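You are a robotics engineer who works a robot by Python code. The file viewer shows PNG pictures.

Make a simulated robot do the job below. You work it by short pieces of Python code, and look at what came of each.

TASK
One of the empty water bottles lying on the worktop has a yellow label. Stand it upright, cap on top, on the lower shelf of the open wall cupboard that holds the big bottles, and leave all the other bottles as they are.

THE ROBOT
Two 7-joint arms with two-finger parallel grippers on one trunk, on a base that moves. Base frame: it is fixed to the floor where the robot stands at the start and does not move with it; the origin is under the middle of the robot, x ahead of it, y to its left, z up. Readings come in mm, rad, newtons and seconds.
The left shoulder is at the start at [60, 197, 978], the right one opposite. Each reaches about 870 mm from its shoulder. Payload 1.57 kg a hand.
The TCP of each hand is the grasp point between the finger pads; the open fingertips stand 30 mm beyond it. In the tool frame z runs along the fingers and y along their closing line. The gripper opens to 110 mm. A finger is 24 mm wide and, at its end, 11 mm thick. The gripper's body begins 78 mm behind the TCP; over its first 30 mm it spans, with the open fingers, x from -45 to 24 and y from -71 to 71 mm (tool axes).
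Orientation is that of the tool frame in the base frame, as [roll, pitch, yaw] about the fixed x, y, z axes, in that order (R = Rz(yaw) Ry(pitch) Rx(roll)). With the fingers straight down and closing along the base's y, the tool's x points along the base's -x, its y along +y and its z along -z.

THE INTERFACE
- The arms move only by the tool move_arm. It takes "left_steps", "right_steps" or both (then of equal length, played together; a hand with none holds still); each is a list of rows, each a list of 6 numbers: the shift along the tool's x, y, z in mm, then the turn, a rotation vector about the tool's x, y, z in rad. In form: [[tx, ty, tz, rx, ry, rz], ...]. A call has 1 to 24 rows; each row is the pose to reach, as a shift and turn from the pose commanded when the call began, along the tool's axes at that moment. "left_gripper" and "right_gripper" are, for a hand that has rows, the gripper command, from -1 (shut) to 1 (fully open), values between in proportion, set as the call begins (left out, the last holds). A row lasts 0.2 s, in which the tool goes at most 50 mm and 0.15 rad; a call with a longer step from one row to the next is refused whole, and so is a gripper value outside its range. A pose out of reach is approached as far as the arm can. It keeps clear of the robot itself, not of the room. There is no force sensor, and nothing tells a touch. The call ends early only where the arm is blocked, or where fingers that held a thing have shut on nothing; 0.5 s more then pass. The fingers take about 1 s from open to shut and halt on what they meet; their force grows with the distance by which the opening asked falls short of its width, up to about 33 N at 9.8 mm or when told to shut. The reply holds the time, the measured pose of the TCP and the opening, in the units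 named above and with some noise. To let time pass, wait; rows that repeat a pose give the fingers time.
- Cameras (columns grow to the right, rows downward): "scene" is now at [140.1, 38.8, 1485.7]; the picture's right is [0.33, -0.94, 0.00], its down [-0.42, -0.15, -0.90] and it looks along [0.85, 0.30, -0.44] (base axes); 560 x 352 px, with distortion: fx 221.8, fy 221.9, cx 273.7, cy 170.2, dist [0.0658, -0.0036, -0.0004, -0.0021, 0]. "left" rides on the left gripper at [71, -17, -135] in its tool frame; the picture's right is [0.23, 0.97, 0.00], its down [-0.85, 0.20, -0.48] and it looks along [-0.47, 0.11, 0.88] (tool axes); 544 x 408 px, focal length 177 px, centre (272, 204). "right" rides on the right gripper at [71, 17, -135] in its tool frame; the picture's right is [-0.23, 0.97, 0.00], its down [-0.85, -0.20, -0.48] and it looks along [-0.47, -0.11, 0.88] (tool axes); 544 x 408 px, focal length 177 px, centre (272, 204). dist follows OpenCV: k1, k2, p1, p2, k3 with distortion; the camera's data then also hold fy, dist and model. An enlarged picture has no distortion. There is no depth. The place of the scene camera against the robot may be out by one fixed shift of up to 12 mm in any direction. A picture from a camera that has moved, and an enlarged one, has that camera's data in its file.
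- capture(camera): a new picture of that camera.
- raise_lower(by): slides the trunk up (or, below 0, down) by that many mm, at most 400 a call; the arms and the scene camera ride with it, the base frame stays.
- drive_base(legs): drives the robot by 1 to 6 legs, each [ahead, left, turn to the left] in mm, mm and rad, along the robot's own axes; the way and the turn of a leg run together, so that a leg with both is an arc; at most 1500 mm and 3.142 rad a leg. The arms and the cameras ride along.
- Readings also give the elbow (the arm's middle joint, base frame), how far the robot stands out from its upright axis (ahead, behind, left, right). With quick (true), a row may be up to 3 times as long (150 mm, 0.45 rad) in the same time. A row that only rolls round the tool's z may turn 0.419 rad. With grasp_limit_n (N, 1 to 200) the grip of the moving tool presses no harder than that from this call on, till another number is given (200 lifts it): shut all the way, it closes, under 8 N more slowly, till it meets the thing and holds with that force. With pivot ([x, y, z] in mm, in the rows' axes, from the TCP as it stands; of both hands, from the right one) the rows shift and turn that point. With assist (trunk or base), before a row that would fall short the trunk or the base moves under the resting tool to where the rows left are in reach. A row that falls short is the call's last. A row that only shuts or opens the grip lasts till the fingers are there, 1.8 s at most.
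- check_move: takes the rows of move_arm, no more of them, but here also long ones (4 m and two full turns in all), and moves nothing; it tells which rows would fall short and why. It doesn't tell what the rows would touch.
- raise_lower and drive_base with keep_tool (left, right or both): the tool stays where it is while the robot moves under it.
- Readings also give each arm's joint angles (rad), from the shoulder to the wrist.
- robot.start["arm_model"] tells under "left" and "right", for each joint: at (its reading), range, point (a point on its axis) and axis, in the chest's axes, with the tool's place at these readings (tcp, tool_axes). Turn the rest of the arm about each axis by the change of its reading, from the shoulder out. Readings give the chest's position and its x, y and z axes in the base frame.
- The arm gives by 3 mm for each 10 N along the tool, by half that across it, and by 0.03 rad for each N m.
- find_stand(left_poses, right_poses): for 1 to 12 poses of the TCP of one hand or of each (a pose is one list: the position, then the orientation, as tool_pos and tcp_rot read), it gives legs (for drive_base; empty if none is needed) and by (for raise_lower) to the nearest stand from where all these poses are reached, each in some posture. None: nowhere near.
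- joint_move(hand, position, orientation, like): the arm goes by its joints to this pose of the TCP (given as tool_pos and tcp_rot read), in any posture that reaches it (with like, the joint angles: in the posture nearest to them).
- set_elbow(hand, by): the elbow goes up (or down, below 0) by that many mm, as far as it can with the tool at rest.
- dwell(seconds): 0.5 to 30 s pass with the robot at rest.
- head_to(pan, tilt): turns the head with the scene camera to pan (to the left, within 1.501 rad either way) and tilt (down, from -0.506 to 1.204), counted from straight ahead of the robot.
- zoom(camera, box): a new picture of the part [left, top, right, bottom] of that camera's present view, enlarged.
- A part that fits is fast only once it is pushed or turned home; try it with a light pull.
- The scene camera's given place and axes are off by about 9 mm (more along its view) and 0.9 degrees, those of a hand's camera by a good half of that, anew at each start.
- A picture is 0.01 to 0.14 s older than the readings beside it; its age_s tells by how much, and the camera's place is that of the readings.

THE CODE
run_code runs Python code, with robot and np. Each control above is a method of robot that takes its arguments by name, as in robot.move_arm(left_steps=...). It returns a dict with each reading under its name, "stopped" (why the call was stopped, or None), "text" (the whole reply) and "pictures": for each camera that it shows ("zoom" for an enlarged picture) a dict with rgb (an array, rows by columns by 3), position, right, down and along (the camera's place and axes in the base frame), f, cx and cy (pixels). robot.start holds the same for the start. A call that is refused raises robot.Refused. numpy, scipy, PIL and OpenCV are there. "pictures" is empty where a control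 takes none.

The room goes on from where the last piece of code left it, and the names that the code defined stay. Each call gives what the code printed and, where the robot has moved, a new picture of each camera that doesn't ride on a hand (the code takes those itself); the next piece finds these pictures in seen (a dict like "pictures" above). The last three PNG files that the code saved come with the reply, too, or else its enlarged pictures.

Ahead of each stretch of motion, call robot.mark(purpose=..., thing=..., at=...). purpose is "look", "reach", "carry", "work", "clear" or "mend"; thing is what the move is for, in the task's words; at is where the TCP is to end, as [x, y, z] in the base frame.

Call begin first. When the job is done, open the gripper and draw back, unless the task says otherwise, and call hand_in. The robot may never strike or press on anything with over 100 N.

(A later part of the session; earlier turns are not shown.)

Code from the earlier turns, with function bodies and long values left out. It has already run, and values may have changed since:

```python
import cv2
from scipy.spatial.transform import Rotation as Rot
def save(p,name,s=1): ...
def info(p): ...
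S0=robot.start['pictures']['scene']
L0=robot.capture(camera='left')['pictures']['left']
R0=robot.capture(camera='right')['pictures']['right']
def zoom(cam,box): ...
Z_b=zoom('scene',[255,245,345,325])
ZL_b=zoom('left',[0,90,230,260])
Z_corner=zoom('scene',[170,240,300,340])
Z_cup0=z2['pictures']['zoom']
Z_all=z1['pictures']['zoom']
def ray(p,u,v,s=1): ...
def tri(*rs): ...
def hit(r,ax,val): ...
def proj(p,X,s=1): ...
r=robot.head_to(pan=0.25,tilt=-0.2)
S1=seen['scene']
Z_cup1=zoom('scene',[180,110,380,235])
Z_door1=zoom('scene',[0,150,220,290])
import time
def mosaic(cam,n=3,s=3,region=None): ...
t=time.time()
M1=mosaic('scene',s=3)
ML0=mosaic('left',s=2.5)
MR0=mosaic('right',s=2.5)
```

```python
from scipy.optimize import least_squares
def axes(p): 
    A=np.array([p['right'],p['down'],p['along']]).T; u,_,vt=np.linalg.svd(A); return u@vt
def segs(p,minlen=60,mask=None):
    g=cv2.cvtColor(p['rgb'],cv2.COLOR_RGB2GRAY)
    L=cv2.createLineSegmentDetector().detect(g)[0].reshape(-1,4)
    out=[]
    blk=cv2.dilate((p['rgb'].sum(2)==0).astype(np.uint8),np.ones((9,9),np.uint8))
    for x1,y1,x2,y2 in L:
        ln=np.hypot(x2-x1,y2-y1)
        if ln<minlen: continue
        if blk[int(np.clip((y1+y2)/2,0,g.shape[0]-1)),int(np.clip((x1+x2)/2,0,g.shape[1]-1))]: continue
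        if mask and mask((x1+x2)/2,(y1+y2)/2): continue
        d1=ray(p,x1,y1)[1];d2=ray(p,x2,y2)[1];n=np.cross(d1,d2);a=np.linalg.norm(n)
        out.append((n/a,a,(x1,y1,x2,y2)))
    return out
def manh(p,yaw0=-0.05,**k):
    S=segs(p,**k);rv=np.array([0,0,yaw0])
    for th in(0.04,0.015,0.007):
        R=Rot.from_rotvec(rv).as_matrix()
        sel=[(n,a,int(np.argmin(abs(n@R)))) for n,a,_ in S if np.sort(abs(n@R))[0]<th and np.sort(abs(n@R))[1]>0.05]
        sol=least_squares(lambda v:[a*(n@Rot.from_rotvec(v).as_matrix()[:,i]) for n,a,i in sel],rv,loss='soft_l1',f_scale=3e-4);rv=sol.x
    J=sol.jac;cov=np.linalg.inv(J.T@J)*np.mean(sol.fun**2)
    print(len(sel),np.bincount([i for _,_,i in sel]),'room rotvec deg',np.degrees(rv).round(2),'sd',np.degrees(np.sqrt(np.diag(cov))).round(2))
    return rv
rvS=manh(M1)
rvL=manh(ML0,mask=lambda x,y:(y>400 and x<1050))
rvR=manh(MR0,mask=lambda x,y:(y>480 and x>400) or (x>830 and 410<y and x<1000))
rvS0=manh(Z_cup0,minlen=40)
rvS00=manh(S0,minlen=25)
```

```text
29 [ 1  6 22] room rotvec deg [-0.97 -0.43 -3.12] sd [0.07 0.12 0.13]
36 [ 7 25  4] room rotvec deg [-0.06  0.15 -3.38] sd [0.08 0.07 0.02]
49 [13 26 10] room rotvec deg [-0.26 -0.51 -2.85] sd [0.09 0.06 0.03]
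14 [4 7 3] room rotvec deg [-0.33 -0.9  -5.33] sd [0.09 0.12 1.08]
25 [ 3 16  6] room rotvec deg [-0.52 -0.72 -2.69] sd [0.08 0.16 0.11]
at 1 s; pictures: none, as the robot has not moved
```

```python
for p in (S0,S1,Z_b,Z_corner,Z_cup0,Z_all,Z_cup1,Z_door1,M1): p['cam']='scene'
for p in (L0,ZL_b,ML0): p['cam']='left'
for p in (R0,MR0): p['cam']='right'
CI={'scene':0,'left':1,'right':2}
def corr(p,x=None):
    x=CAL if x is None else x
    i=CI[p['cam']];A=axes(p);B=A@Rot.from_rotvec(x[6*i:6*i+3]).as_matrix()
    q=dict(p);q.update(position=p['position']+A@x[6*i+3:6*i+6],right=B[:,0],down=B[:,1],along=B[:,2]);return q
def lineset(p,rv,**k):
    R=Rot.from_rotvec(rv).as_matrix();A=axes(p)
    return p,[(A.T@n,a,int(np.argmin(abs(n@R)))) for n,a,_ in segs(p,**k) if np.sort(abs(n@R))[0]<0.007 and np.sort(abs(n@R))[1]>0.05]
LS=[lineset(M1,rvS),lineset(ML0,rvL,mask=lambda x,y:(y>400 and x<1050)),lineset(MR0,rvR,mask=lambda x,y:(y>480 and x>400) or (x>830 and 410<y and x<1000)),lineset(S0,rvS00,minlen=25)]
PT={'cap4':[(Z_b,1076,212,2),(ZL_b,329,667,2)],
'cap5':[(Z_all,442,136,1),(ZL_b,150,625,2)],
'handle':[(Z_corner,217,407,2),(ML0,865,436,1)],
'tile1':[(ML0,720,221,1),(MR0,879,221,1)],'tile2':[(ML0,964,306,1),(MR0,1182,158,1)],
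'lab2a':[(Z_b,617,270,2),(ZL_b,650,581,2)],'lab2b':[(Z_b,552,488,2),(ZL_b,634,364,2)],
'lab3a':[(Z_b,812,324,2),(ZL_b,451,543,2)],'lab3b':[(Z_b,764,555,2),(ZL_b,405,314,2)],
'cupBL':[(Z_cup0,117,237,2),(Z_cup1,121,635,2)],'cupIBL':[(Z_cup0,115,207,2),(Z_cup1,122,603,2)],
'cupIBR':[(Z_cup0,922,160,2),(Z_cup1,924,594,2)],'cupBR':[(Z_cup0,915,204,2),(Z_cup1,927,632,2)],
'cupBackL':[(Z_cup0,317,261,2),(Z_cup1,335,637,2)],
}
KZ={'tile1':0,'tile2':0}
def bundle(PT,LS,KZ={},show=True):
    names=list(PT);X0=[tri(*[ray(*o) for o in PT[n]])[0] for n in names]
    x0=np.r_[np.zeros(18),-0.054,np.ravel(X0)]
    sig=np.r_[[.009]*3,6,6,9,[.005]*3,3,3,4,[.005]*3,3,3,4]
    def res(x):
        r=list(x[:18]/sig);R=Rot.from_rotvec([0,0,x[18]]).as_matrix();cache={}
        def C(p):
            if id(p) not in cache: cache[id(p)]=corr(p,x)
            return cache[id(p)]
        for p,L in LS:
            B=axes(C(p)); r+=[a*((B@n)@R[:,i])/(0.6/p['f']) for n,a,i in L]
        for k,n in enumerate(names):
            X=x[19+3*k:22+3*k]
            for p,u,v,s in PT[n]: r+=list((proj(C(p),X,s)-[u,v])/(p['f']*s)/0.002)
            if n in KZ: r.append((X[2]-KZ[n])/2)
        return np.array(r)
    sol=least_squares(res,x0,x_scale=np.r_[sig,.01,[5]*(3*len(names))],loss='soft_l1');x=sol.x
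    out={n:x[19+3*k:22+3*k] for k,n in enumerate(names)}
    if show:
        for c,i in CI.items(): print(c,np.degrees(x[6*i:6*i+3]).round(2),x[6*i+3:6*i+6].round(1))
        print('yaw',np.degrees(x[18]))
        for n in names: print(n,out[n].round(1),[np.round((proj(corr(p,x),out[n],s)-[u,v])/(p['f']*s)*1000,1).tolist() for p,u,v,s in PT[n]])
    return x[:19],out
CAL,P=bundle(PT,LS,KZ)
zc=P['cap4'][2]
print('yellow cap',hit(ray(corr(Z_b),562,82,2),2,zc),'base',hit(ray(corr(Z_b),365,600,2),2,zc))
print('wheel',hit(ray(corr(ML0),650,190),2,60),hit(ray(corr(MR0),615,287),2,60))
```

```text
scene [-0.3   0.17  1.  ] [ -1.8  -0.8 -18. ]
left [-0.09  0.14 -0.09] [ 1.7  0.7 -2.3]
right [ 0.4  -0.19  0.39] [-1.5  1.1  4.8]
yaw -3.2361347692085634
cap4 [724.5 -54.7 840.9] [[-0.2, 1.5], [-0.0, 0.6]]
cap5 [ 718.5 -122.6  840. ] [[-0.0, 0.3], [-0.0, 0.1]]
handle [504.6 492.7 752.8] [[-0.4, -0.1], [-0.2, -0.0]]
tile1 [304.5 363.8   0. ] [[0.8, -1.1], [-0.2, 1.3]]
tile2 [3.355e+02 9.635e+02 2.000e-01] [[0.1, 0.8], [-0.4, -0.7]]
lab2a [627.3 103.6 865. ] [[0.0, -0.1], [0.0, -0.1]]
lab2b [541.5 107.6 863.4] [[-0.0, 0.0], [-0.0, 0.0]]
lab3a [626.7  35.  865.3] [[0.0, -0.1], [0.0, -0.1]]
lab3b [540.4  39.6 864.7] [[0.3, -0.6], [0.1, -0.3]]
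cupBL [ 703.6  388.8 1534.8] [[0.9, -0.0], [-1.0, -0.1]]
cupIBL [ 722.5  400.1 1550.4] [[0.0, -0.0], [-0.0, -0.0]]
cupIBR [ 694.7   -5.5 1549.7] [[-0.2, -0.1], [0.2, 0.0]]
cupBR [ 693.    -5.6 1533.8] [[-0.4, -0.1], [0.5, 0.0]]
cupBackL [ 847.9  332.  1526.7] [[0.7, 0.0], [-0.8, -0.1]]
yellow cap [727.7 145.4 840.9] base [501.4 158.4 840.9]
wheel [293.4 210.6  60. ] [ 293.5 -216.2   60. ]
at 1 s; pictures: none, as the robot has not moved
```

```python
c=corr(M1)
def pn(p,a,b,s=1):
    n=np.cross(ray(p,*a,s)[1],ray(p,*b,s)[1]);return n/np.linalg.norm(n)
for a,b in [((598,670),(42,712)),((622,80),(567,17))]:
    d=np.cross(pn(c,a,b),[0,0,1]);d/=np.linalg.norm(d);print('door dir',d.round(3),np.degrees(np.arctan(d[1]/d[0])))
def Rtool(yaw,pitch):
    # pitch 0: fingers down; pi/2: fingers ahead
    return (Rot.from_euler('z',yaw)*Rot.from_euler('y',-pitch)).as_matrix()@np.diag([-1.,1,-1])
def rpy(R): return Rot.from_matrix(R).as_euler('xyz').tolist()
for t in (0,0.26):
    g=[728,145,849]+rpy(Rtool(-0.057,t));pl=[900,320,1770]+rpy(Rtool(0.15,np.pi/2+t))
    print(t,robot.find_stand(left_poses=[g])['text']);print(robot.find_stand(left_poses=[pl])['text'])
```

```text
door dir [ 0.997 -0.072  0.   ] -4.143394676649169
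door dir [-0.989  0.148  0.   ] -8.516298316519505
solution.py:74: UserWarning: Gimbal lock detected. Setting third angle to zero since it is not possible to uniquely determine all angles.
0 legs: [[150.0, 0.0, 0.0], [0.0, 0.0, -0.262]]
by: 0.0
legs: [[150.0, 75.0, 0.0], [0.0, 0.0, -0.262]]
by: 500.0
0.26 legs: [[150.0, 0.0, 0.0]]
by: 0.0
legs: [[150.0, 0.0, 0.0], [0.0, 0.0, -0.262]]
by: 500.0
at 1 s; pictures: scene
```

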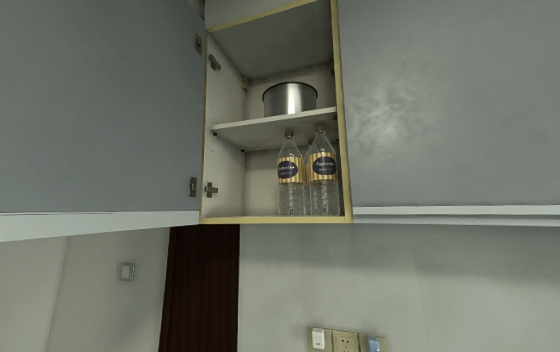

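```python
from scipy.spatial.transform import Slerp
last=r
def pose(r,h='left'): return np.array(r[h+'_tool_pos'],float),Rot.from_euler('xyz',r[h+'_tcp_rot']).as_matrix()
def row(p0,R0_,p,R): return np.r_[R0_.T@(np.array(p,float)-p0),Rot.from_matrix(R0_.T@R).as_rotvec()].tolist()
AM=robot.start['arm_model']['left']
def fk(q):
    T=np.eye(4);pts=[]
    for i in range(7):
        pts.append((T@np.r_[AM['point'][i],1])[:3])
        a=np.array(AM['axis'][i]);a/=np.linalg.norm(a);Rr=Rot.from_rotvec(a*(q[i]-AM['at'][i])).as_matrix();pp=np.array(AM['point'][i])
        M=np.eye(4);M[:3,:3]=Rr;M[:3,3]=pp-Rr@pp;T=T@M
    return (T@np.r_[AM['tcp'],1])[:3],T[:3,:3]@np.array(AM['tool_axes']).T,np.array(pts)
for q4 in (0.04,0.2,0.4,0.6,0.8,1.0):
    q=list(AM['at']);q[3]=q4;pts=fk(q)[2];print(q4,np.linalg.norm(pts[5]-pts[1]).round())
p0,Rc=pose(last)
for dx in (100,130):
  for t in (0,0.26):
    print(dx,t,'grasp',robot.check_move(left_steps=[row(p0,Rc,[728-dx,145,849],Rtool(-0.057,t))])['text'])
    print(dx,t,'place',robot.check_move(left_steps=[row(p0,Rc,[700-dx,290,1790-480],Rtool(0.15,np.pi/2+t)),row(p0,Rc,[900-dx,320,1790-480],Rtool(0.15,np.pi/2+t))])['text'])
```

```text
0.04 621.0
0.2 624.0
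0.4 622.0
0.6 613.0
0.8 599.0
1.0 578.0
100 0 grasp every row is in reach
100 0 place every row is in reach
100 0.26 grasp every row is in reach
100 0.26 place every row is in reach
130 0 grasp every row is in reach
130 0 place every row is in reach
130 0.26 grasp every row is in reach
130 0.26 place every row is in reach
at 1 s; pictures: scene
```

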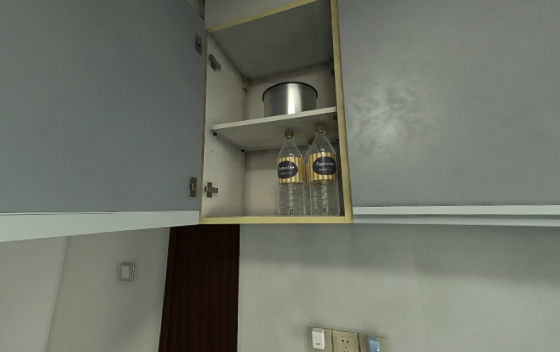

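```python
robot.mark(purpose='reach',thing='empty water bottle with the yellow label',at=[597,315,999])
last=robot.drive_base(legs=[[110,0,0]]);print(last['text'])
M2=mosaic('scene',s=3);save(M2,'m2.png');print(info(M2))
Z_cup2=zoom('scene',[160,100,380,237]);Z_cup2['cam']='scene';save(Z_cup2,'zcup2.png',2)
```

```text
clock: 3.0
left_tool_pos: [598.3, 313.8, 997.6]
left_tcp_rot: [-3.141, -0.002, 3.141]
left_finger_gap: 110.1
left_joint angles: [0.253, 0.316, -0.021, 1.431, 0.007, 1.396, -0.274]
left_elbow: [296.7, 230.6, 1263.1]
right_tool_pos: [483.0, -86.0, 998.7]
right_tcp_rot: [-3.141, -0.003, 3.14]
right_finger_gap: 110.0
right_joint angles: [-0.162, -0.049, 0.175, 1.885, 0.009, 1.306, 0.333]
right_elbow: [190.0, -187.0, 1289.7]
trunk travel left (down, up): [-473.0, 517.0]
robot x, y, heading: [111.1, -4.5, 0.0]
stands out: [534.0, 304.0, 386.0, 274.0]
chest position: [113.3, 0.8, 976.1]
chest axes: [[1.0, -0.0001, -0.0029], [0.0001, 1.0, -0.0007], [0.0029, 0.0007, 1.0]]
head pan, tilt: [0.25, -0.199]
{'position': [249.6, 27.7, 1561.0], 'right': [0.2473, -0.9689, 0.0], 'down': [0.189, 0.0483, -0.9808], 'along': [0.9503, 0.2426, 0.1951], 'f': 665.4000000000001, 'cx': 821.0999999999999, 'cy': 510.59999999999997, 'cam': 'scene'}
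at 3 s; pictures: scene, m2.png, zcup2.png
```

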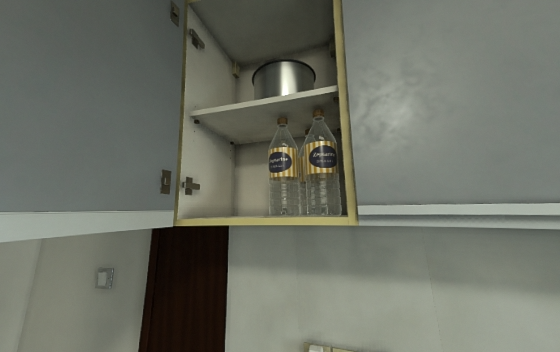

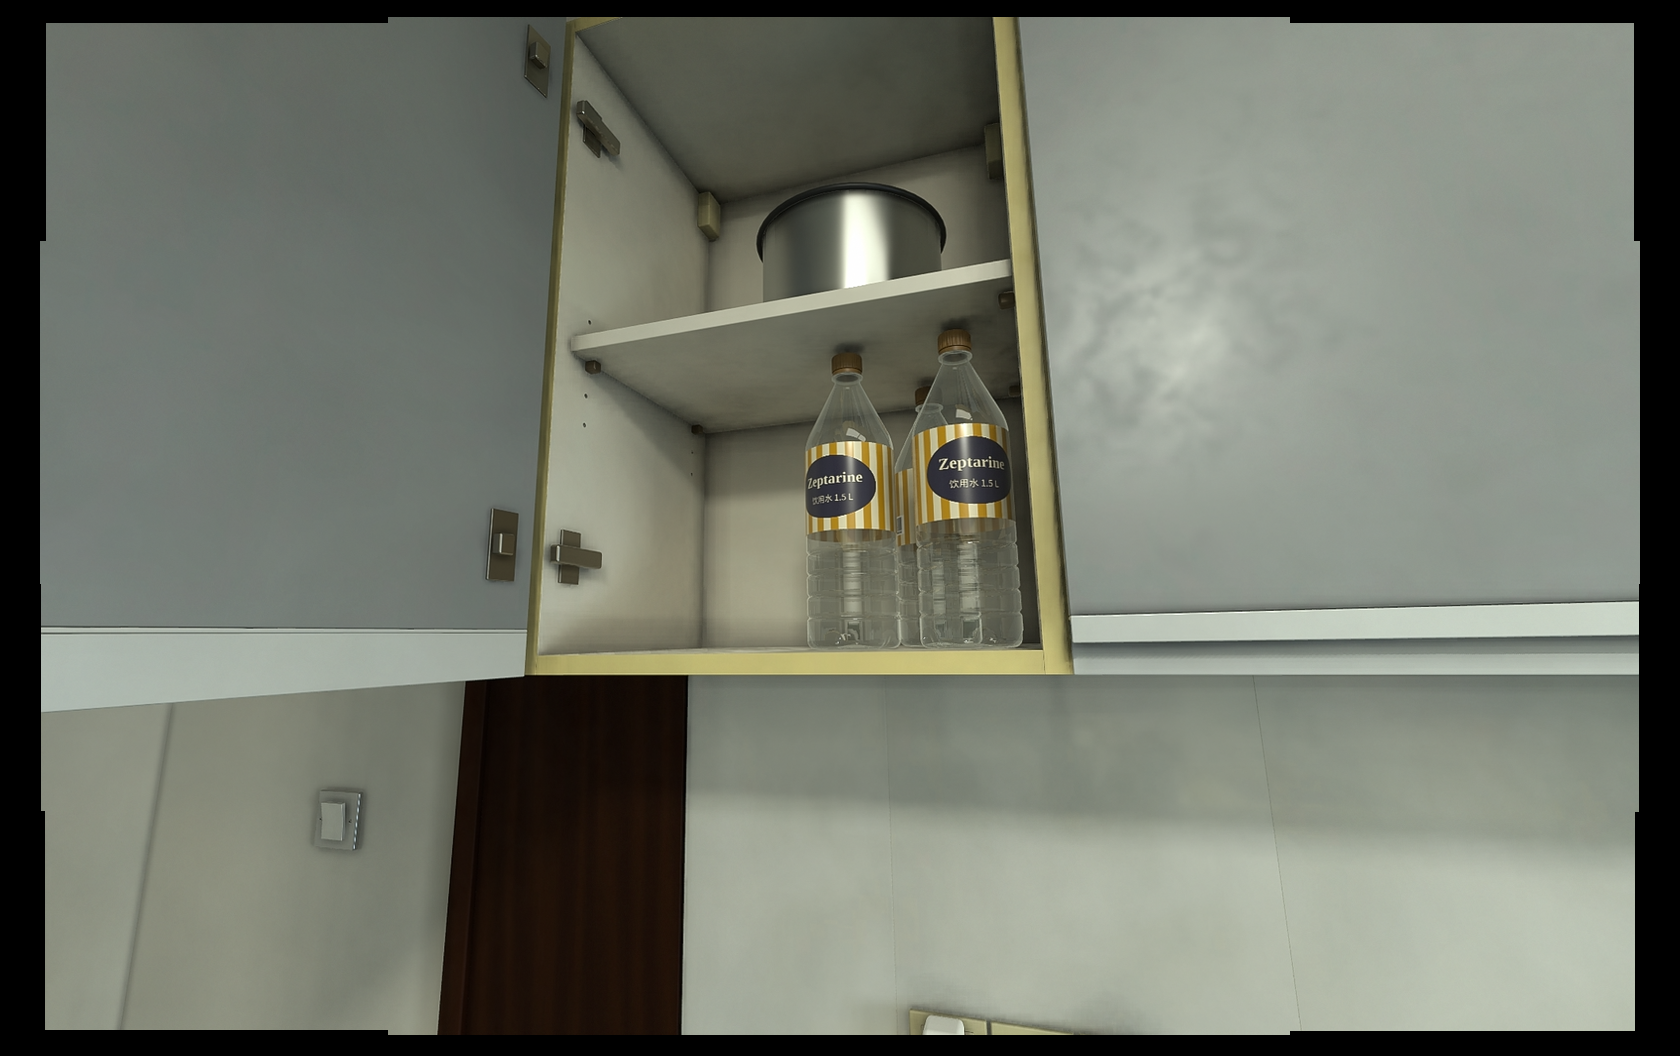

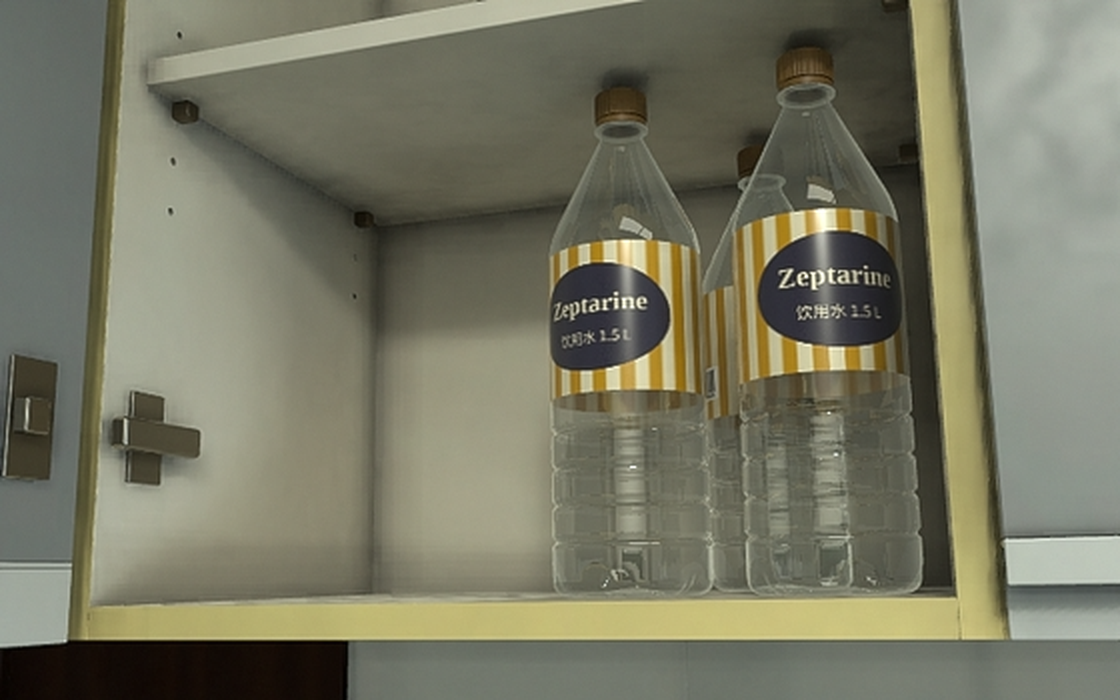

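```python
PT['cupBL'].append((Z_cup2,88,640,2));PT['cupIBL'].append((Z_cup2,90,606,2));PT['cupIBR'].append((Z_cup2,957,597,2));PT['cupBR'].append((Z_cup2,960,639,2));PT['cupBackL'].append((Z_cup2,349,641,2))
PT['hole1']=[(Z_cup1,189,62,2),(Z_cup2,179,35,2)];PT['hole2']=[(Z_cup1,185,182,2),(Z_cup2,173,161,2)];PT['hole3']=[(Z_cup1,183,231,2),(Z_cup2,170,211,2)]
PT['shelfBackL']=[(Z_cup1,361,234,2),(Z_cup2,377,227,2)]
PT['shelfFrontL']=[(Z_cup1,176,110,2),(Z_cup2,161,84,2)]
PT['bigcapL']=[(Z_cup1,610,131,2),(Z_cup2,621,105,2)]
PT['bigcapR']=[(Z_cup1,785,101,2),(Z_cup2,805,67,2)]
PT['topL']=[(M1,630,112,1),(M2,575,34,1)]
PT['switch']=[(M1,394,805,1),(M2,332,821,1),(S0,312,196,2)]
for n in PT: print(n,tri(*[ray(corr(o[0]),*o[1:]) for o in PT[n] if o[0] is not Z_cup0 and o[0] is not S0]))
robot.mark(purpose='look',thing='empty water bottle with the yellow label',at=[598,314,998])
last=robot.head_to(pan=0.2,tilt=0.8)
M3=mosaic('scene',s=3);save(M3,'m3.png');print(info(M3))
ML1=mosaic('left',s=2.5);save(ML1,'ml1.png');MR1=mosaic('right',s=2.5);save(MR1,'mr1.png')
```

```text
cap4 (array([724.9, -54.8, 841.1]), [0.6, 0.6])
cap5 (array([ 718.5, -122.6,  840. ]), [0.1, 0.1])
handle (array([504.7, 492.7, 752.6]), [0.2, 0.2])
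tile1 (array([3.044e+02, 3.636e+02, 1.000e-01]), [1.1, 1.1])
tile2 (array([335.6, 960.3,   4.4]), [0.5, 0.5])
lab2a (array([627.3, 103.6, 865. ]), [0.1, 0.1])
lab2b (array([541.5, 107.6, 863.4]), [0.0, 0.0])
lab3a (array([626.6,  35. , 865.2]), [0.1, 0.1])
lab3b (array([540.2,  39.7, 864.7]), [0.2, 0.2])
cupBL (array([ 761.6,  424.2, 1532. ]), [0.3, 0.3])
cupIBL (array([ 763.1,  425.3, 1549.5]), [0.4, 0.4])
cupIBR (array([ 717.7,   -6.5, 1549. ]), [0.3, 0.3])
cupBR (array([ 726.6,   -7. , 1532.2]), [0.2, 0.2])
cupBackL (array([1100.7,  437.4, 1514.3]), [1.4, 1.4])
hole1 (array([ 812.9,  424.1, 1896.6]), [0.0, 0.0])
hole2 (array([ 816.8,  426.3, 1815.5]), [0.2, 0.2])
hole3 (array([ 812.9,  424. , 1781.7]), [0.1, 0.1])
shelfBackL (array([1074.7,  407.1, 1848.7]), [0.3, 0.3])
shelfFrontL (array([ 793.5,  421.1, 1855.4]), [0.4, 0.4])
bigcapL (array([ 866.6,  154.9, 1838.8]), [0.2, 0.2])
bigcapR (array([ 832.7,   44.1, 1833.1]), [0.2, 0.2])
topL (array([ 763.3,  425.8, 2211.9]), [0.6, 0.6])
switch (array([1117.2, 1043. , 1293.4]), [0.4, 0.4])
{'position': [239.5, 20.4, 1449.3], 'right': [0.1979, -0.9802, 0.0003], 'down': [-0.7029, -0.1421, -0.697], 'along': [0.6832, 0.1377, -0.7171], 'f': 665.4000000000001, 'cx': 821.0999999999999, 'cy': 510.59999999999997, 'cam': 'scene'}
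at 5 s; pictures: scene, m3.png, ml1.png, mr1.png
```

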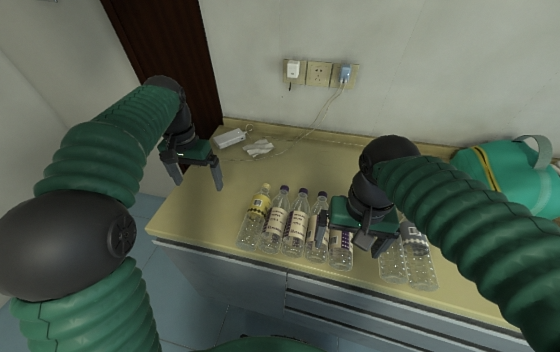

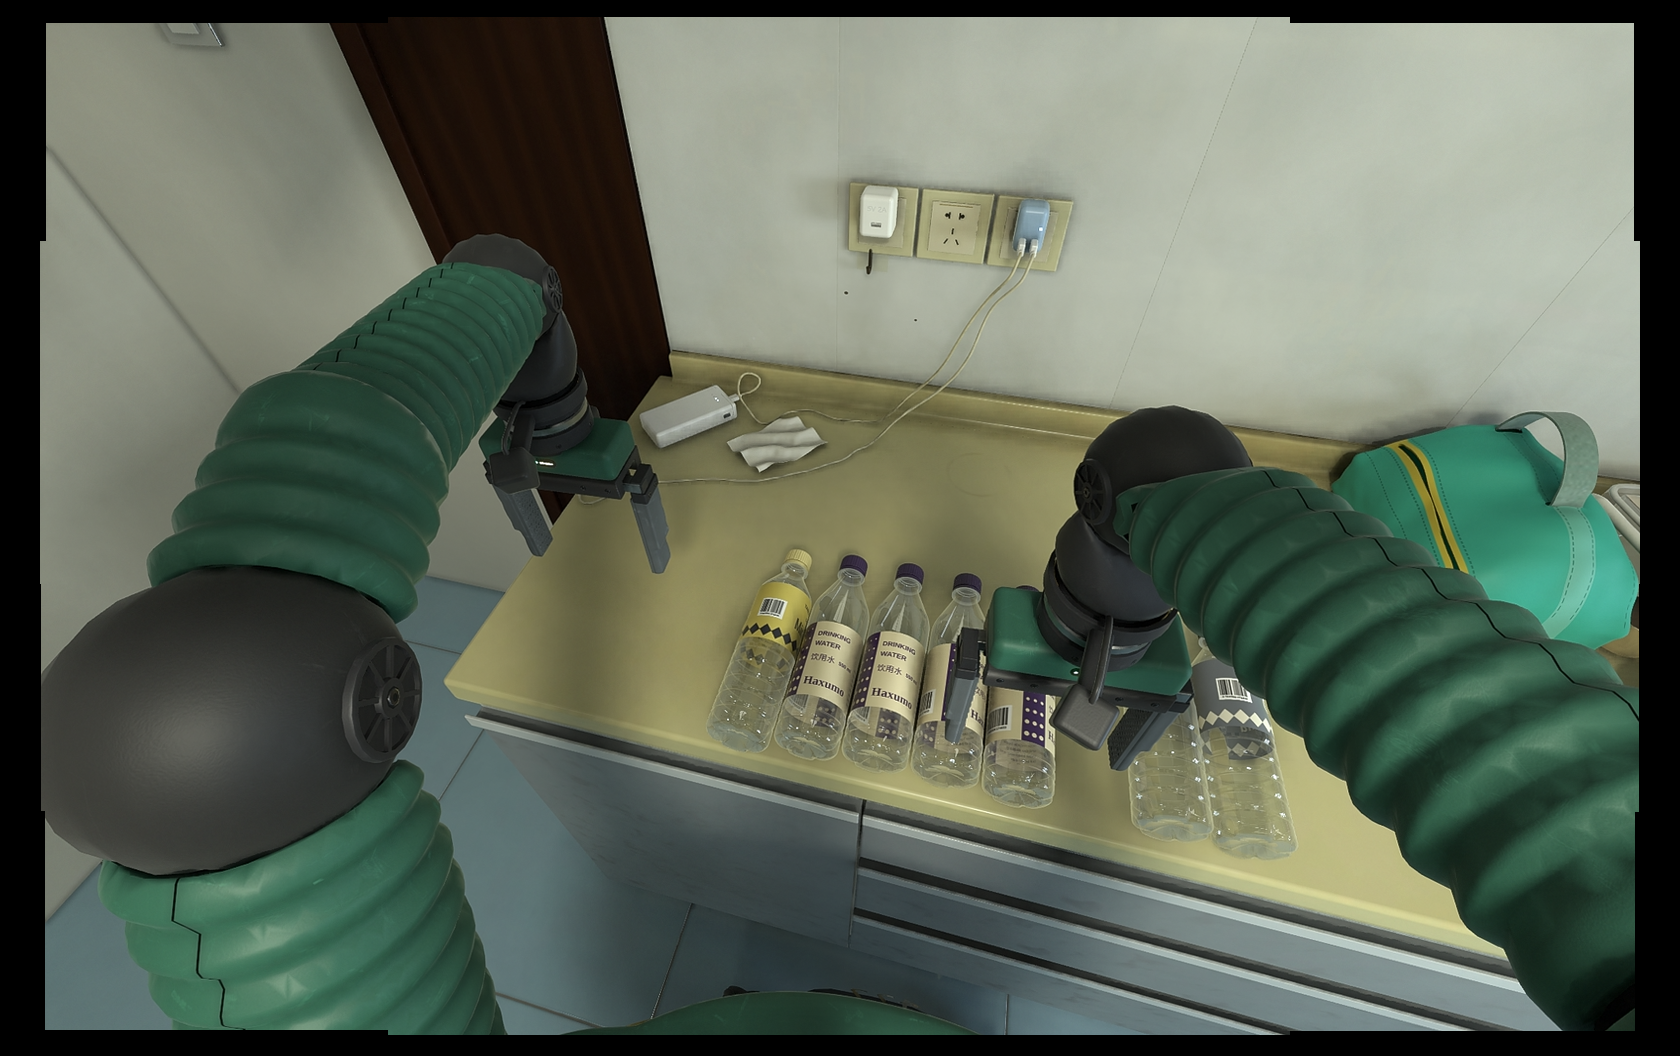

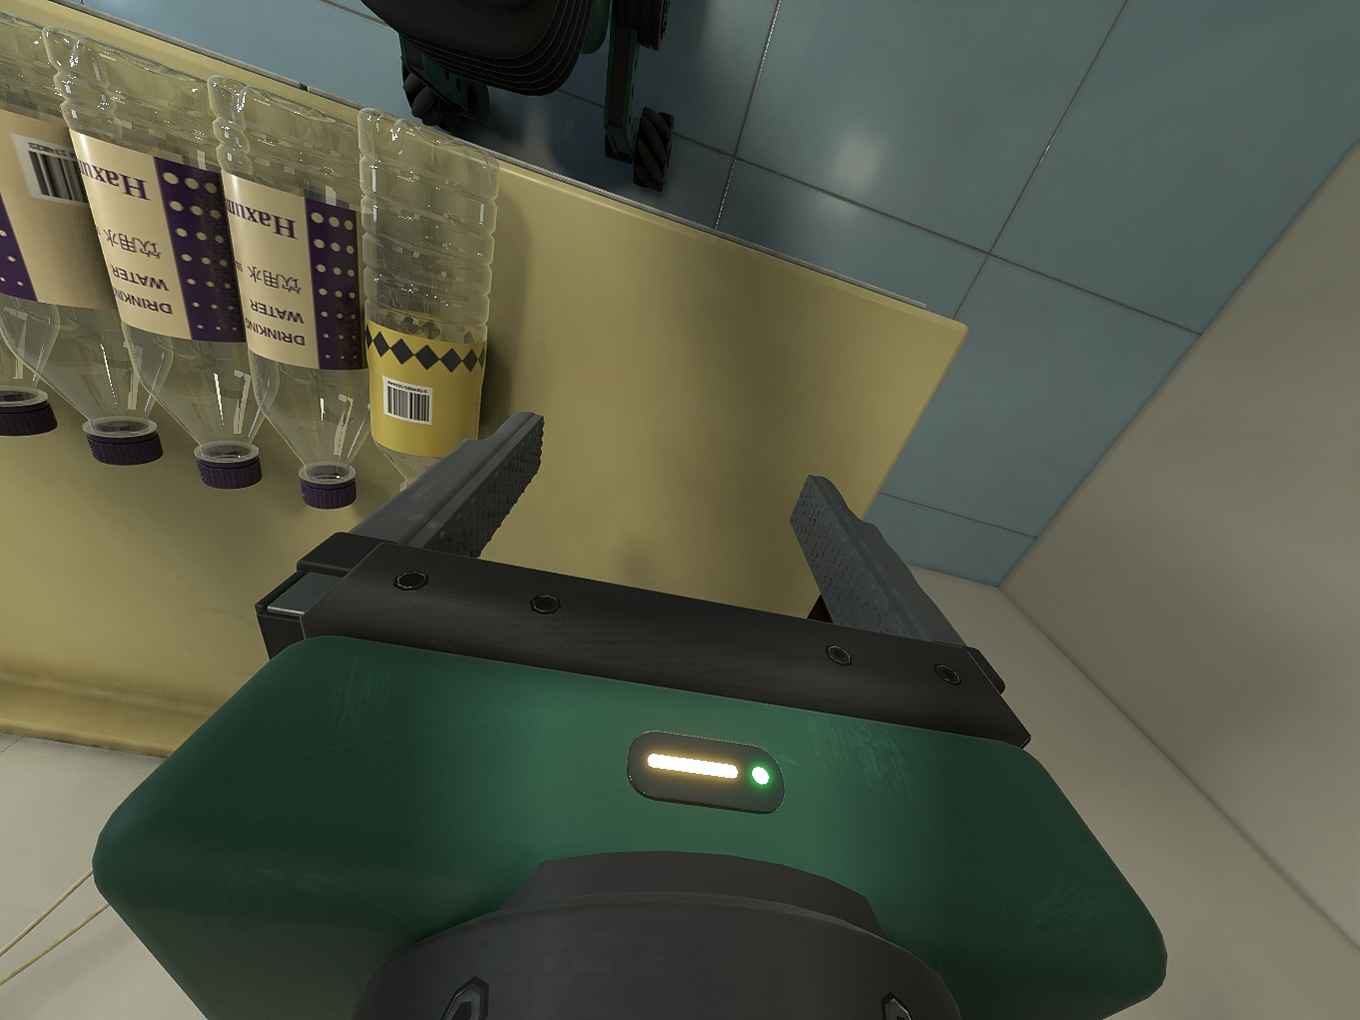

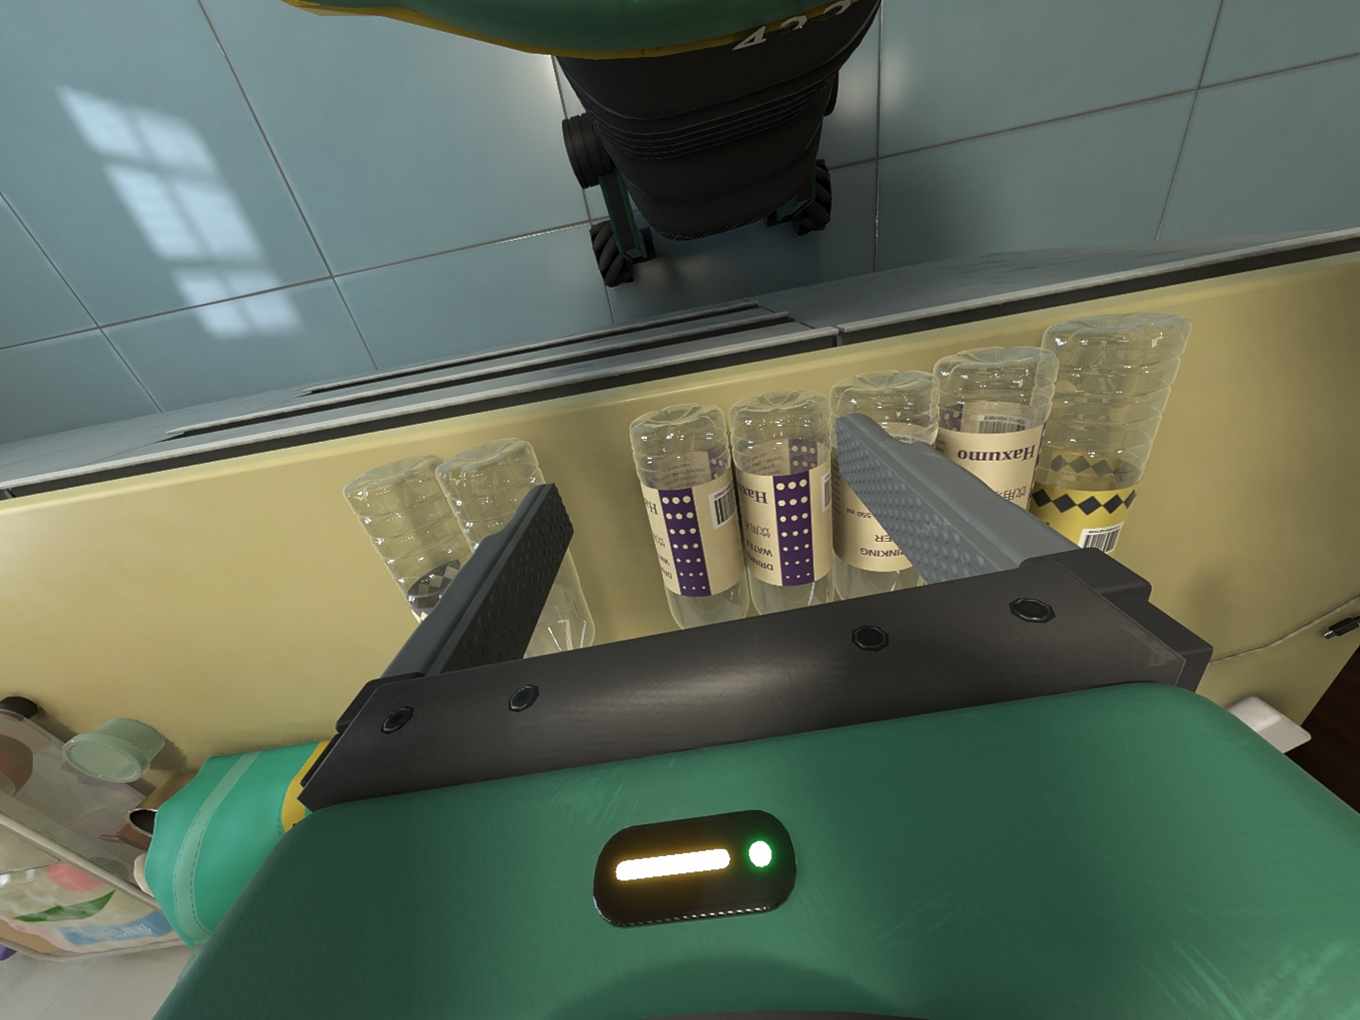

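```python
def zoom(cam,box):
    r=robot.zoom(camera=cam,box=[int(b) for b in box]); p=r['pictures']['zoom'];p['cam']=cam;return p
Z3=zoom('scene',[225,178,305,256]);ZL1=zoom('left',[60,30,240,210]);Z3h=zoom('scene',[150,130,240,200])
save(Z3,'z3.png',2);save(ZL1,'zl1.png',2);save(Z3h,'z3h.png',2)
```

```text
at 5 s; pictures: z3.png, zl1.png, z3h.png
```

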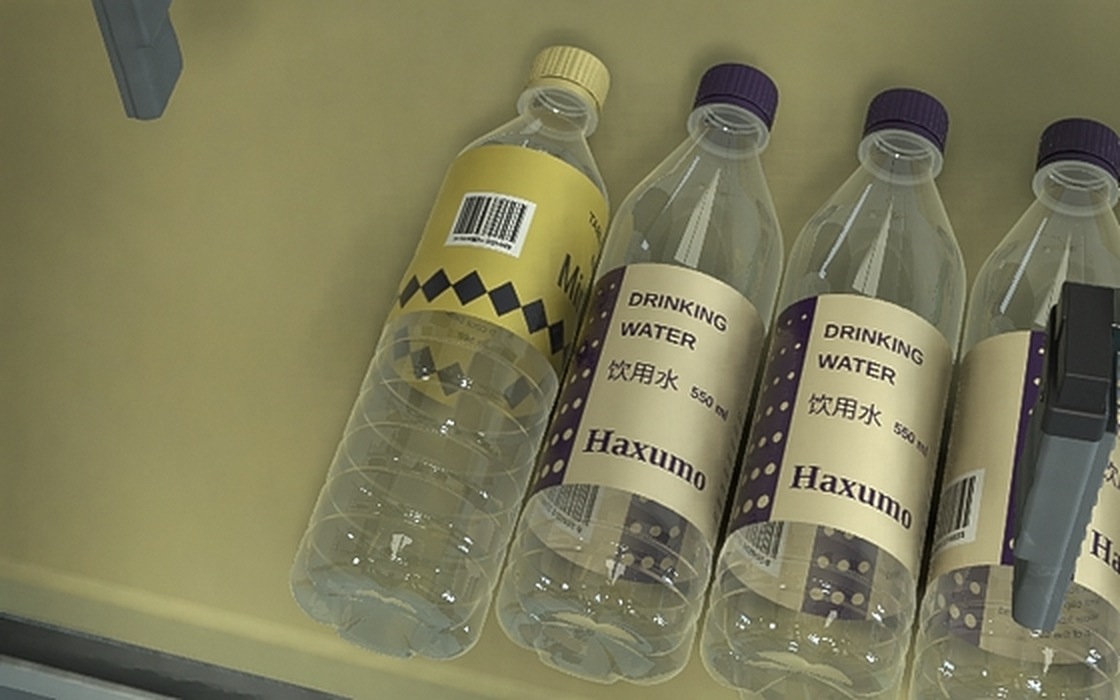

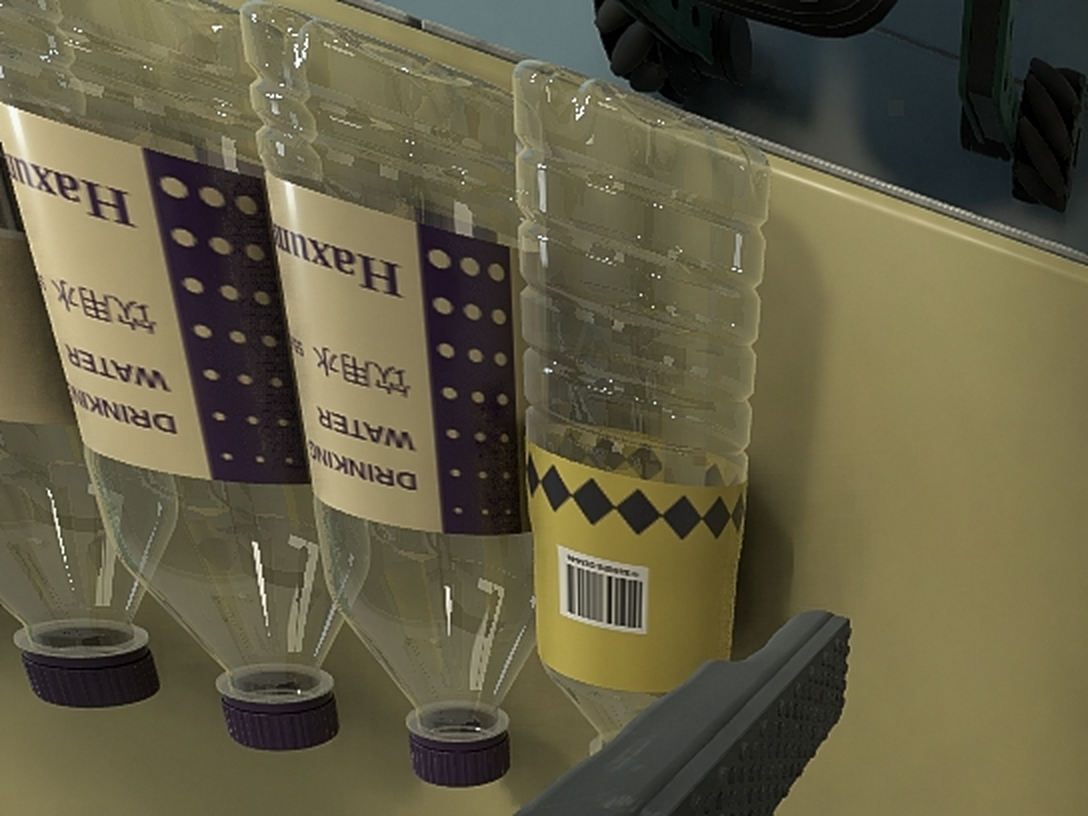

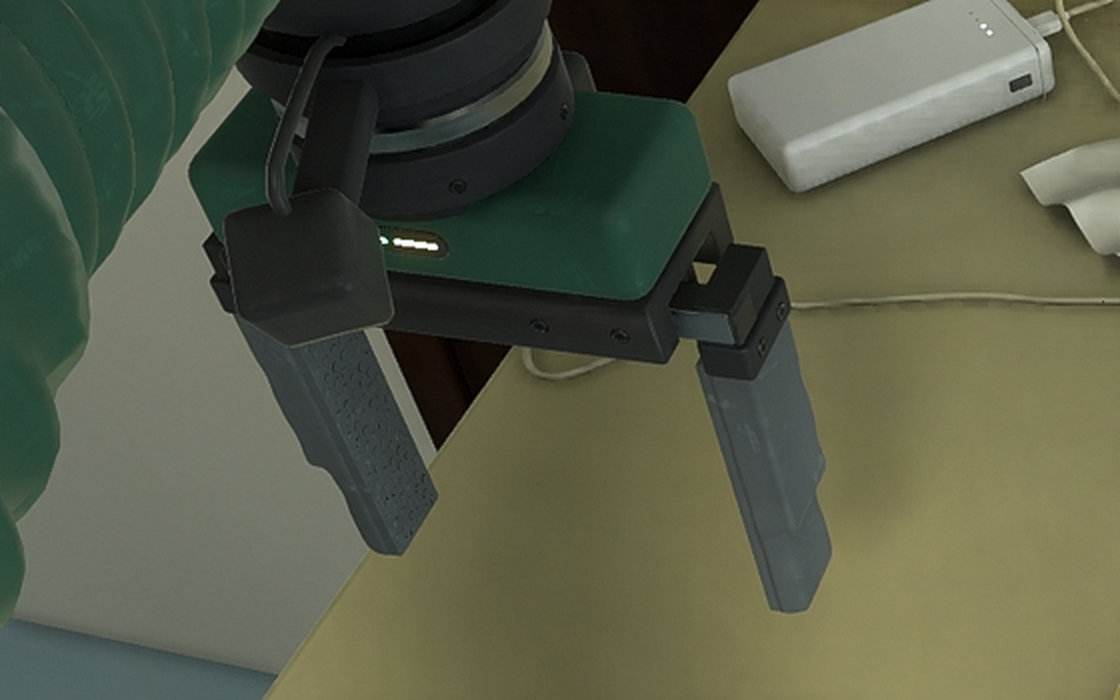

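```python
NP=22
def corr(p,x=None):
    x=CAL if x is None else x
    i=CI[p['cam']];A=axes(p);B=A@Rot.from_rotvec(x[6*i:6*i+3]).as_matrix()
    q=dict(p);q.update(position=p['position']+A@x[6*i+3:6*i+6]+(x[19:22] if i==0 else 0),right=B[:,0],down=B[:,1],along=B[:,2]);return q
def bundle(PT,LS,KZ={},KP={},show=True,only=None):
    names=list(PT);X0=[tri(*[ray(*o) for o in PT[n]])[0] if n not in KP else KP[n][0] for n in names]
    x0=np.r_[np.zeros(18),-0.054,0,0,0,np.ravel(X0)]
    sig=np.r_[[.009]*3,4,4,8,[.005]*3,2.5,2.5,4,[.005]*3,2.5,2.5,4]
    def res(x):
        r=list(x[:18]/sig)+list(x[19:22]/5);R=Rot.from_rotvec([0,0,x[18]]).as_matrix();cache={}
        def C(p):
            if id(p) not in cache: cache[id(p)]=corr(p,x)
            return cache[id(p)]
        for p,L in LS:
            B=axes(C(p)); r+=[a*((B@n)@R[:,i])/(0.8/p['f']) for n,a,i in L]
        for k,n in enumerate(names):
            X=x[NP+3*k:NP+3+3*k]
            for p,u,v,s in PT[n]: r+=list((proj(C(p),X,s)-[u,v])/(p['f']*s)/(0.0015 if p['cam']=='scene' else 0.003))
            if n in KZ: r.append((X[2]-KZ[n])/2)
            if n in KP: r+=list((X-KP[n][0])/KP[n][1])
        return np.array(r)
    sol=least_squares(res,x0,x_scale=np.r_[sig,.01,5,5,5,[5]*(3*len(names))],loss='soft_l1',max_nfev=40);x=sol.x
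    out={n:x[NP+3*k:NP+3+3*k] for k,n in enumerate(names)}
    sd=np.sqrt(np.diag(np.linalg.inv(sol.jac.T@sol.jac)))
    if show:
        for c,i in CI.items(): print(c,np.degrees(x[6*i:6*i+3]).round(2),x[6*i+3:6*i+6].round(1),sd[6*i+3:6*i+6].round(1))
        print('yaw',np.degrees(x[18]),'shift',x[19:22].round(1))
        for k,n in enumerate(names):
            if only is None or n in only: print(n,out[n].round(1),'+-',sd[NP+3*k:NP+3+3*k].round(1),[round(float(np.linalg.norm((proj(corr(p,x),out[n],s)-[u,v]))/(p['f']*s)*1000),1) for p,u,v,s in PT[n]])
    return x[:NP],out
PT['lab2a']+=[(Z3,626,266,2),(ZL1,443,532,2)];PT['lab2b']+=[(Z3,562,484,2),(ZL1,417,224,2)]
PT['lab3a']+=[(Z3,818,295,2),(ZL1,212,479,2)];PT['lab3b']+=[(Z3,772,520,2),(ZL1,143,148,2)]
PT['cap2']=[(Z_b,726,117,2),(Z3,736,95,2),(ZL1,460,756,2)]
PT['cap3']=[(Z_b,897,160,2),(Z3,906,120,2),(ZL1,280,718,2)]
PT['bc1']=[(Z_b,463,180,2),(Z3,467,192,2),(ZL1,647,633,2)]
PT['bc2']=[(Z_b,532,197,2),(Z3,535,204,2),(ZL1,561,616,2)]
PT['bc3']=[(Z_b,513,248,2),(Z3,517,257,2),(ZL1,557,545,2),(MR1,1083,529,1)]
PT['bc4']=[(Z_b,442,229,2),(Z3,446,245,2),(ZL1,649,568,2),(MR1,1122,525,1)]
PT['dia1']=[(Z_b,465,272,2),(Z3,469,289,2),(ZL1,593,501,2)]
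PT['dia2']=[(Z_b,431,267,2),(Z3,435,285,2),(ZL1,638,511,2)]
PT['handle']+=[(M3,465,717,1),(ML1,926,304,1)]
PT['tile1']+=[(ML1,734,157,1),(MR1,877,158,1)];PT['tile2']+=[(ML1,991,254,1),(MR1,1197,89,1)]
PT['usb']=[(M1,950,1013,1),(M3,876,225,1)]
PT['sockTL']=[(M1,921,964,1),(M3,849,182,1),(M2,910,1011,1)]
PT['screw1']=[(Z3h,619,336,2),(ML1,411,580,1)];PT['screw2']=[(Z3h,539,326,2),(ML1,545,603,1)];PT['led']=[(Z3h,384,240,2),(ML1,760,775,1)]
p1,R1=pose(last);print(p1)
KP={}
CAL,P=bundle(PT,LS,KZ,KP)
for n in('screw1','screw2','led'): print(n,R1.T@(P[n]-p1))
c=corr(ML1)
for n,uv in [('s1',(411,580)),('s2',(545,603)),('s3',(838,655)),('s4',(947,674))]:
    o,d=ray(c,*uv);print(n,hit((R1.T@(o-p1),R1.T@d),0,(R1.T@(P['screw2']-p1))[0]))
for t in ([12,55,30],[-12,55,30],[12,-55,30],[-12,-55,30]): print(t,proj(c,p1+R1@t).round(),proj(corr(Z3h),p1+R1@t,2).round())
```

```text
[598.2 314.6 999.4]
scene [-0.42  0.29  1.01] [-3.2 -3.5 -9.4] [3.6 1.8 1.3]
left [-0.32 -0.02  0.01] [ 1.4  2.  -6.8] [2.6 2.4 4.5]
right [ 0.41 -0.13  0.54] [-3.2 -0.5  8.8] [3.8 2.1 6. ]
yaw -3.3865010021475865 shift [-1.1  2.6  0.5]
cap4 [716.8 -47.8 854.2] +- [3.8 3.2 4.6] [0.9, 1.8]
cap5 [ 710.5 -114.1  853.2] +- [3.6 3.3 4.6] [0.3, 0.5]
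handle [506.3 491.9 757.4] +- [3.2 3.5 5.5] [2.2, 1.0, 1.2, 1.2]
tile1 [3.087e+02 3.628e+02 2.000e-01] +- [4.3 4.  2. ] [0.6, 5.2, 4.4, 1.4]
tile2 [ 3.434e+02  9.641e+02 -5.000e-01] +- [5.1 5.8 2.1] [3.6, 6.6, 2.7, 7.1]
lab2a [621.8 106.7 877.7] +- [3.1 2.8 4.3] [0.7, 2.4, 0.4, 2.8]
lab2b [537.9 111.2 876.2] +- [3.  2.8 4.3] [0.0, 2.5, 0.1, 2.0]
lab3a [621.   39.9 878.1] +- [3.1 2.9 4.3] [0.4, 2.7, 0.3, 2.3]
lab3b [536.8  44.5 876.9] +- [3.  2.8 4.2] [0.6, 2.3, 1.0, 1.2]
cupBL [ 767.3  428.5 1535.9] +- [9.7 6.8 4.1] [1.5, 0.5, 0.8]
cupIBL [ 775.7  433.9 1552.6] +- [10.2  6.9  4.1] [0.8, 1.1, 0.8]
cupIBR [ 747.    -3.  1552.3] +- [12.4  2.8  4. ] [0.0, 0.6, 0.4]
cupBR [ 746.3   -3.  1535.2] +- [12.1  2.8  4. ] [0.5, 0.3, 0.7]
cupBackL [ 930.2  367.1 1526.6] +- [22.4  9.8  4.3] [2.4, 0.4, 12.0]
hole1 [ 818.5  427.5 1899. ] +- [13.9  9.1  8.4] [0.0, 0.0]
hole2 [ 822.   429.5 1818. ] +- [15.   9.8  7.3] [0.3, 0.3]
hole3 [ 818.1  427.2 1784.4] +- [15.   9.8  6.7] [0.2, 0.1]
shelfBackL [1077.7  409.3 1850.2] +- [35.9 15.7 12.4] [0.3, 0.3]
shelfFrontL [ 799.   424.5 1857.9] +- [13.7  9.2  7.7] [0.5, 0.4]
bigcapL [ 869.5  158.7 1840.5] +- [23.5  5.3 10.5] [0.2, 0.2]
bigcapR [ 836.    48.6 1835.2] +- [21.5  3.  10.1] [0.1, 0.1]
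topL [ 771.3  430.4 2214.9] +- [10.3  7.3 11.7] [0.9, 0.7]
switch [1106.2 1026.6 1302.2] +- [19.5 20.6  7.1] [1.7, 0.6, 1.5]
cap2 [721.2  82.5 855.1] +- [3.4 2.9 4.5] [0.1, 0.2, 0.5]
cap3 [719.6  17.3 855.7] +- [3.4 3.  4.4] [0.5, 0.5, 1.8]
bc1 [641.9 168.1 877.7] +- [3.2 2.8 4.4] [0.3, 0.7, 0.6]
bc2 [640.5 142.2 880.3] +- [3.2 2.8 4.4] [0.4, 1.0, 2.1]
bc3 [616.3 143.5 881.3] +- [3.1 2.8 4.3] [0.3, 0.2, 2.3, 2.2]
bc4 [619.1 169.8 878.3] +- [3.1 2.8 4.3] [0.7, 0.4, 0.9, 5.0]
dia1 [599.8 156.4 883.2] +- [3.1 2.8 4.4] [0.3, 0.6, 0.3]
dia2 [600.4 168.6 880.9] +- [3.1 2.8 4.4] [0.3, 0.0, 0.5]
usb [1045.1  110.5 1113. ] +- [32.   4.6 15.4] [0.2, 0.2]
sockTL [1068.   147.1 1153.1] +- [16.8  4.   8.4] [1.2, 1.3, 0.3]
screw1 [ 575.9  266.6 1085.8] +- [3.1 2.7 4.1] [0.5, 0.2]
screw2 [ 576.2  287.3 1085.4] +- [3.2 2.7 4.2] [0.4, 0.2]
led [ 576.6  320.2 1108.5] +- [4.2 3.1 4.5] [0.8, 0.3]
screw1 [ 22.24290074 -48.06415945 -86.37622414]
screw2 [ 21.99033651 -27.36553135 -85.9928523 ]
led [  21.59416225    5.50980084 -109.08025182]
s1 [ 22.  -48.2 -86.1]
s2 [ 22.  -27.4 -86. ]
s3 [ 22.   23.4 -86.1]
s4 [ 22.   44.4 -86.1]
[12, 55, 30] [813. 472.] [393. 558.]
[-12, 55, 30] [793. 520.] [431. 496.]
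[12, -55, 30] [551. 414.] [757. 611.]
[-12, -55, 30] [546. 469.] [787. 546.]
at 5 s; pictures: none, as the robot has not moved
```

```python
print('ycap',hit(ray(corr(Z3),570,78,2),2,853),hit(ray(corr(Z_b),562,82,2),2,853),'base',hit(ray(corr(Z3),385,605,2),2,853))
CMD=[np.array([598.3,314.8,998.6]),pose(last)[1]]
def ease(n):
    t=np.arange(1,n+1)/n; return 0.35*t+0.65*(0.5-0.5*np.cos(np.pi*t))
def plan(p,R,n,via=None,rot=None):
    p0,Ra=CMD;p=np.array(p,float);ctrl=[p0]+[np.array(v,float) for v in (via or [])]+[p]
    from math import comb
    u=np.linspace(0,1,300);m=len(ctrl)-1
    C=sum(comb(m,k)*((1-u)**(m-k)*u**k)[:,None]*ctrl[k] for k in range(m+1))
    s=np.r_[0,np.cumsum(np.linalg.norm(np.diff(C,axis=0),axis=1))];s/=s[-1]
    sl=Slerp([0,1],Rot.from_matrix([Ra,R]));out=[]
    for e in np.clip(ease(n),0,1): out.append((np.array([np.interp(e,s,C[:,k]) for k in range(3)]),sl(float(np.clip(rot(e) if rot else e,0,1))).as_matrix()))
    return out
def rows(pl): return [row(CMD[0],CMD[1],p,R) for p,R in pl]
def go(pl,gap=None,**k):
    global last
    if gap is not None: k['left_gripper']=gap/55-1
    last=robot.move_arm(left_steps=rows(pl),**k)
    if last['stopped'] is None: CMD[:]=[pl[-1][0],pl[-1][1]]
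    else: CMD[:]=pose(last)
    p,R=pose(last)
    print('stopped',last['stopped'],'pos',p,'err',(p-CMD[0]).round(1),Rot.from_matrix(R@CMD[1].T).as_rotvec().round(4),'gap',last['left_finger_gap'],'q',last['left_joint angles'],'elbow',last['left_elbow'],'chest',last['chest position'])
    return last
TILT=0.3;YAW=-0.057
Rg=Rtool(YAW,TILT);G=np.array([721,148,858.])
pl=plan(G-90*Rg[:,2],Rg,8,via=[[675,160,1000]])
ck=robot.check_move(left_steps=rows(pl)+[row(*CMD,G-[0,0,15],Rg)]);print(ck['text'])
if 'every row' in ck['text']:
    robot.mark(purpose='reach',thing='empty water bottle with the yellow label',at=G.tolist())
    go(pl,gap=48)
    ML2=mosaic('left',s=2.5);save(ML2,'ml2.png')
    ZL2=zoom('left',[200,120,340,240]);save(ZL2,'zl2.png',2)
    Z4=zoom('scene',[225,150,315,220]);save(Z4,'z4.png',2)
```

```text
ycap [720.1 147.6 853. ] [720.6 147.9 853. ] base [499. 161. 853.]
every row is in reach
stopped None pos [692.5 150.  944.4] err [-1.9  0.5  0.4] [-0.0004  0.003   0.0042] gap 47.9 q [-0.037, 0.382, 0.08, 1.545, -0.056, 0.918, 0.08] elbow [319.1, 189.5, 1254.9] chest [112.2, 1.2, 977.4]
at 7 s; pictures: scene, ml2.png, zl2.png, z4.png
```

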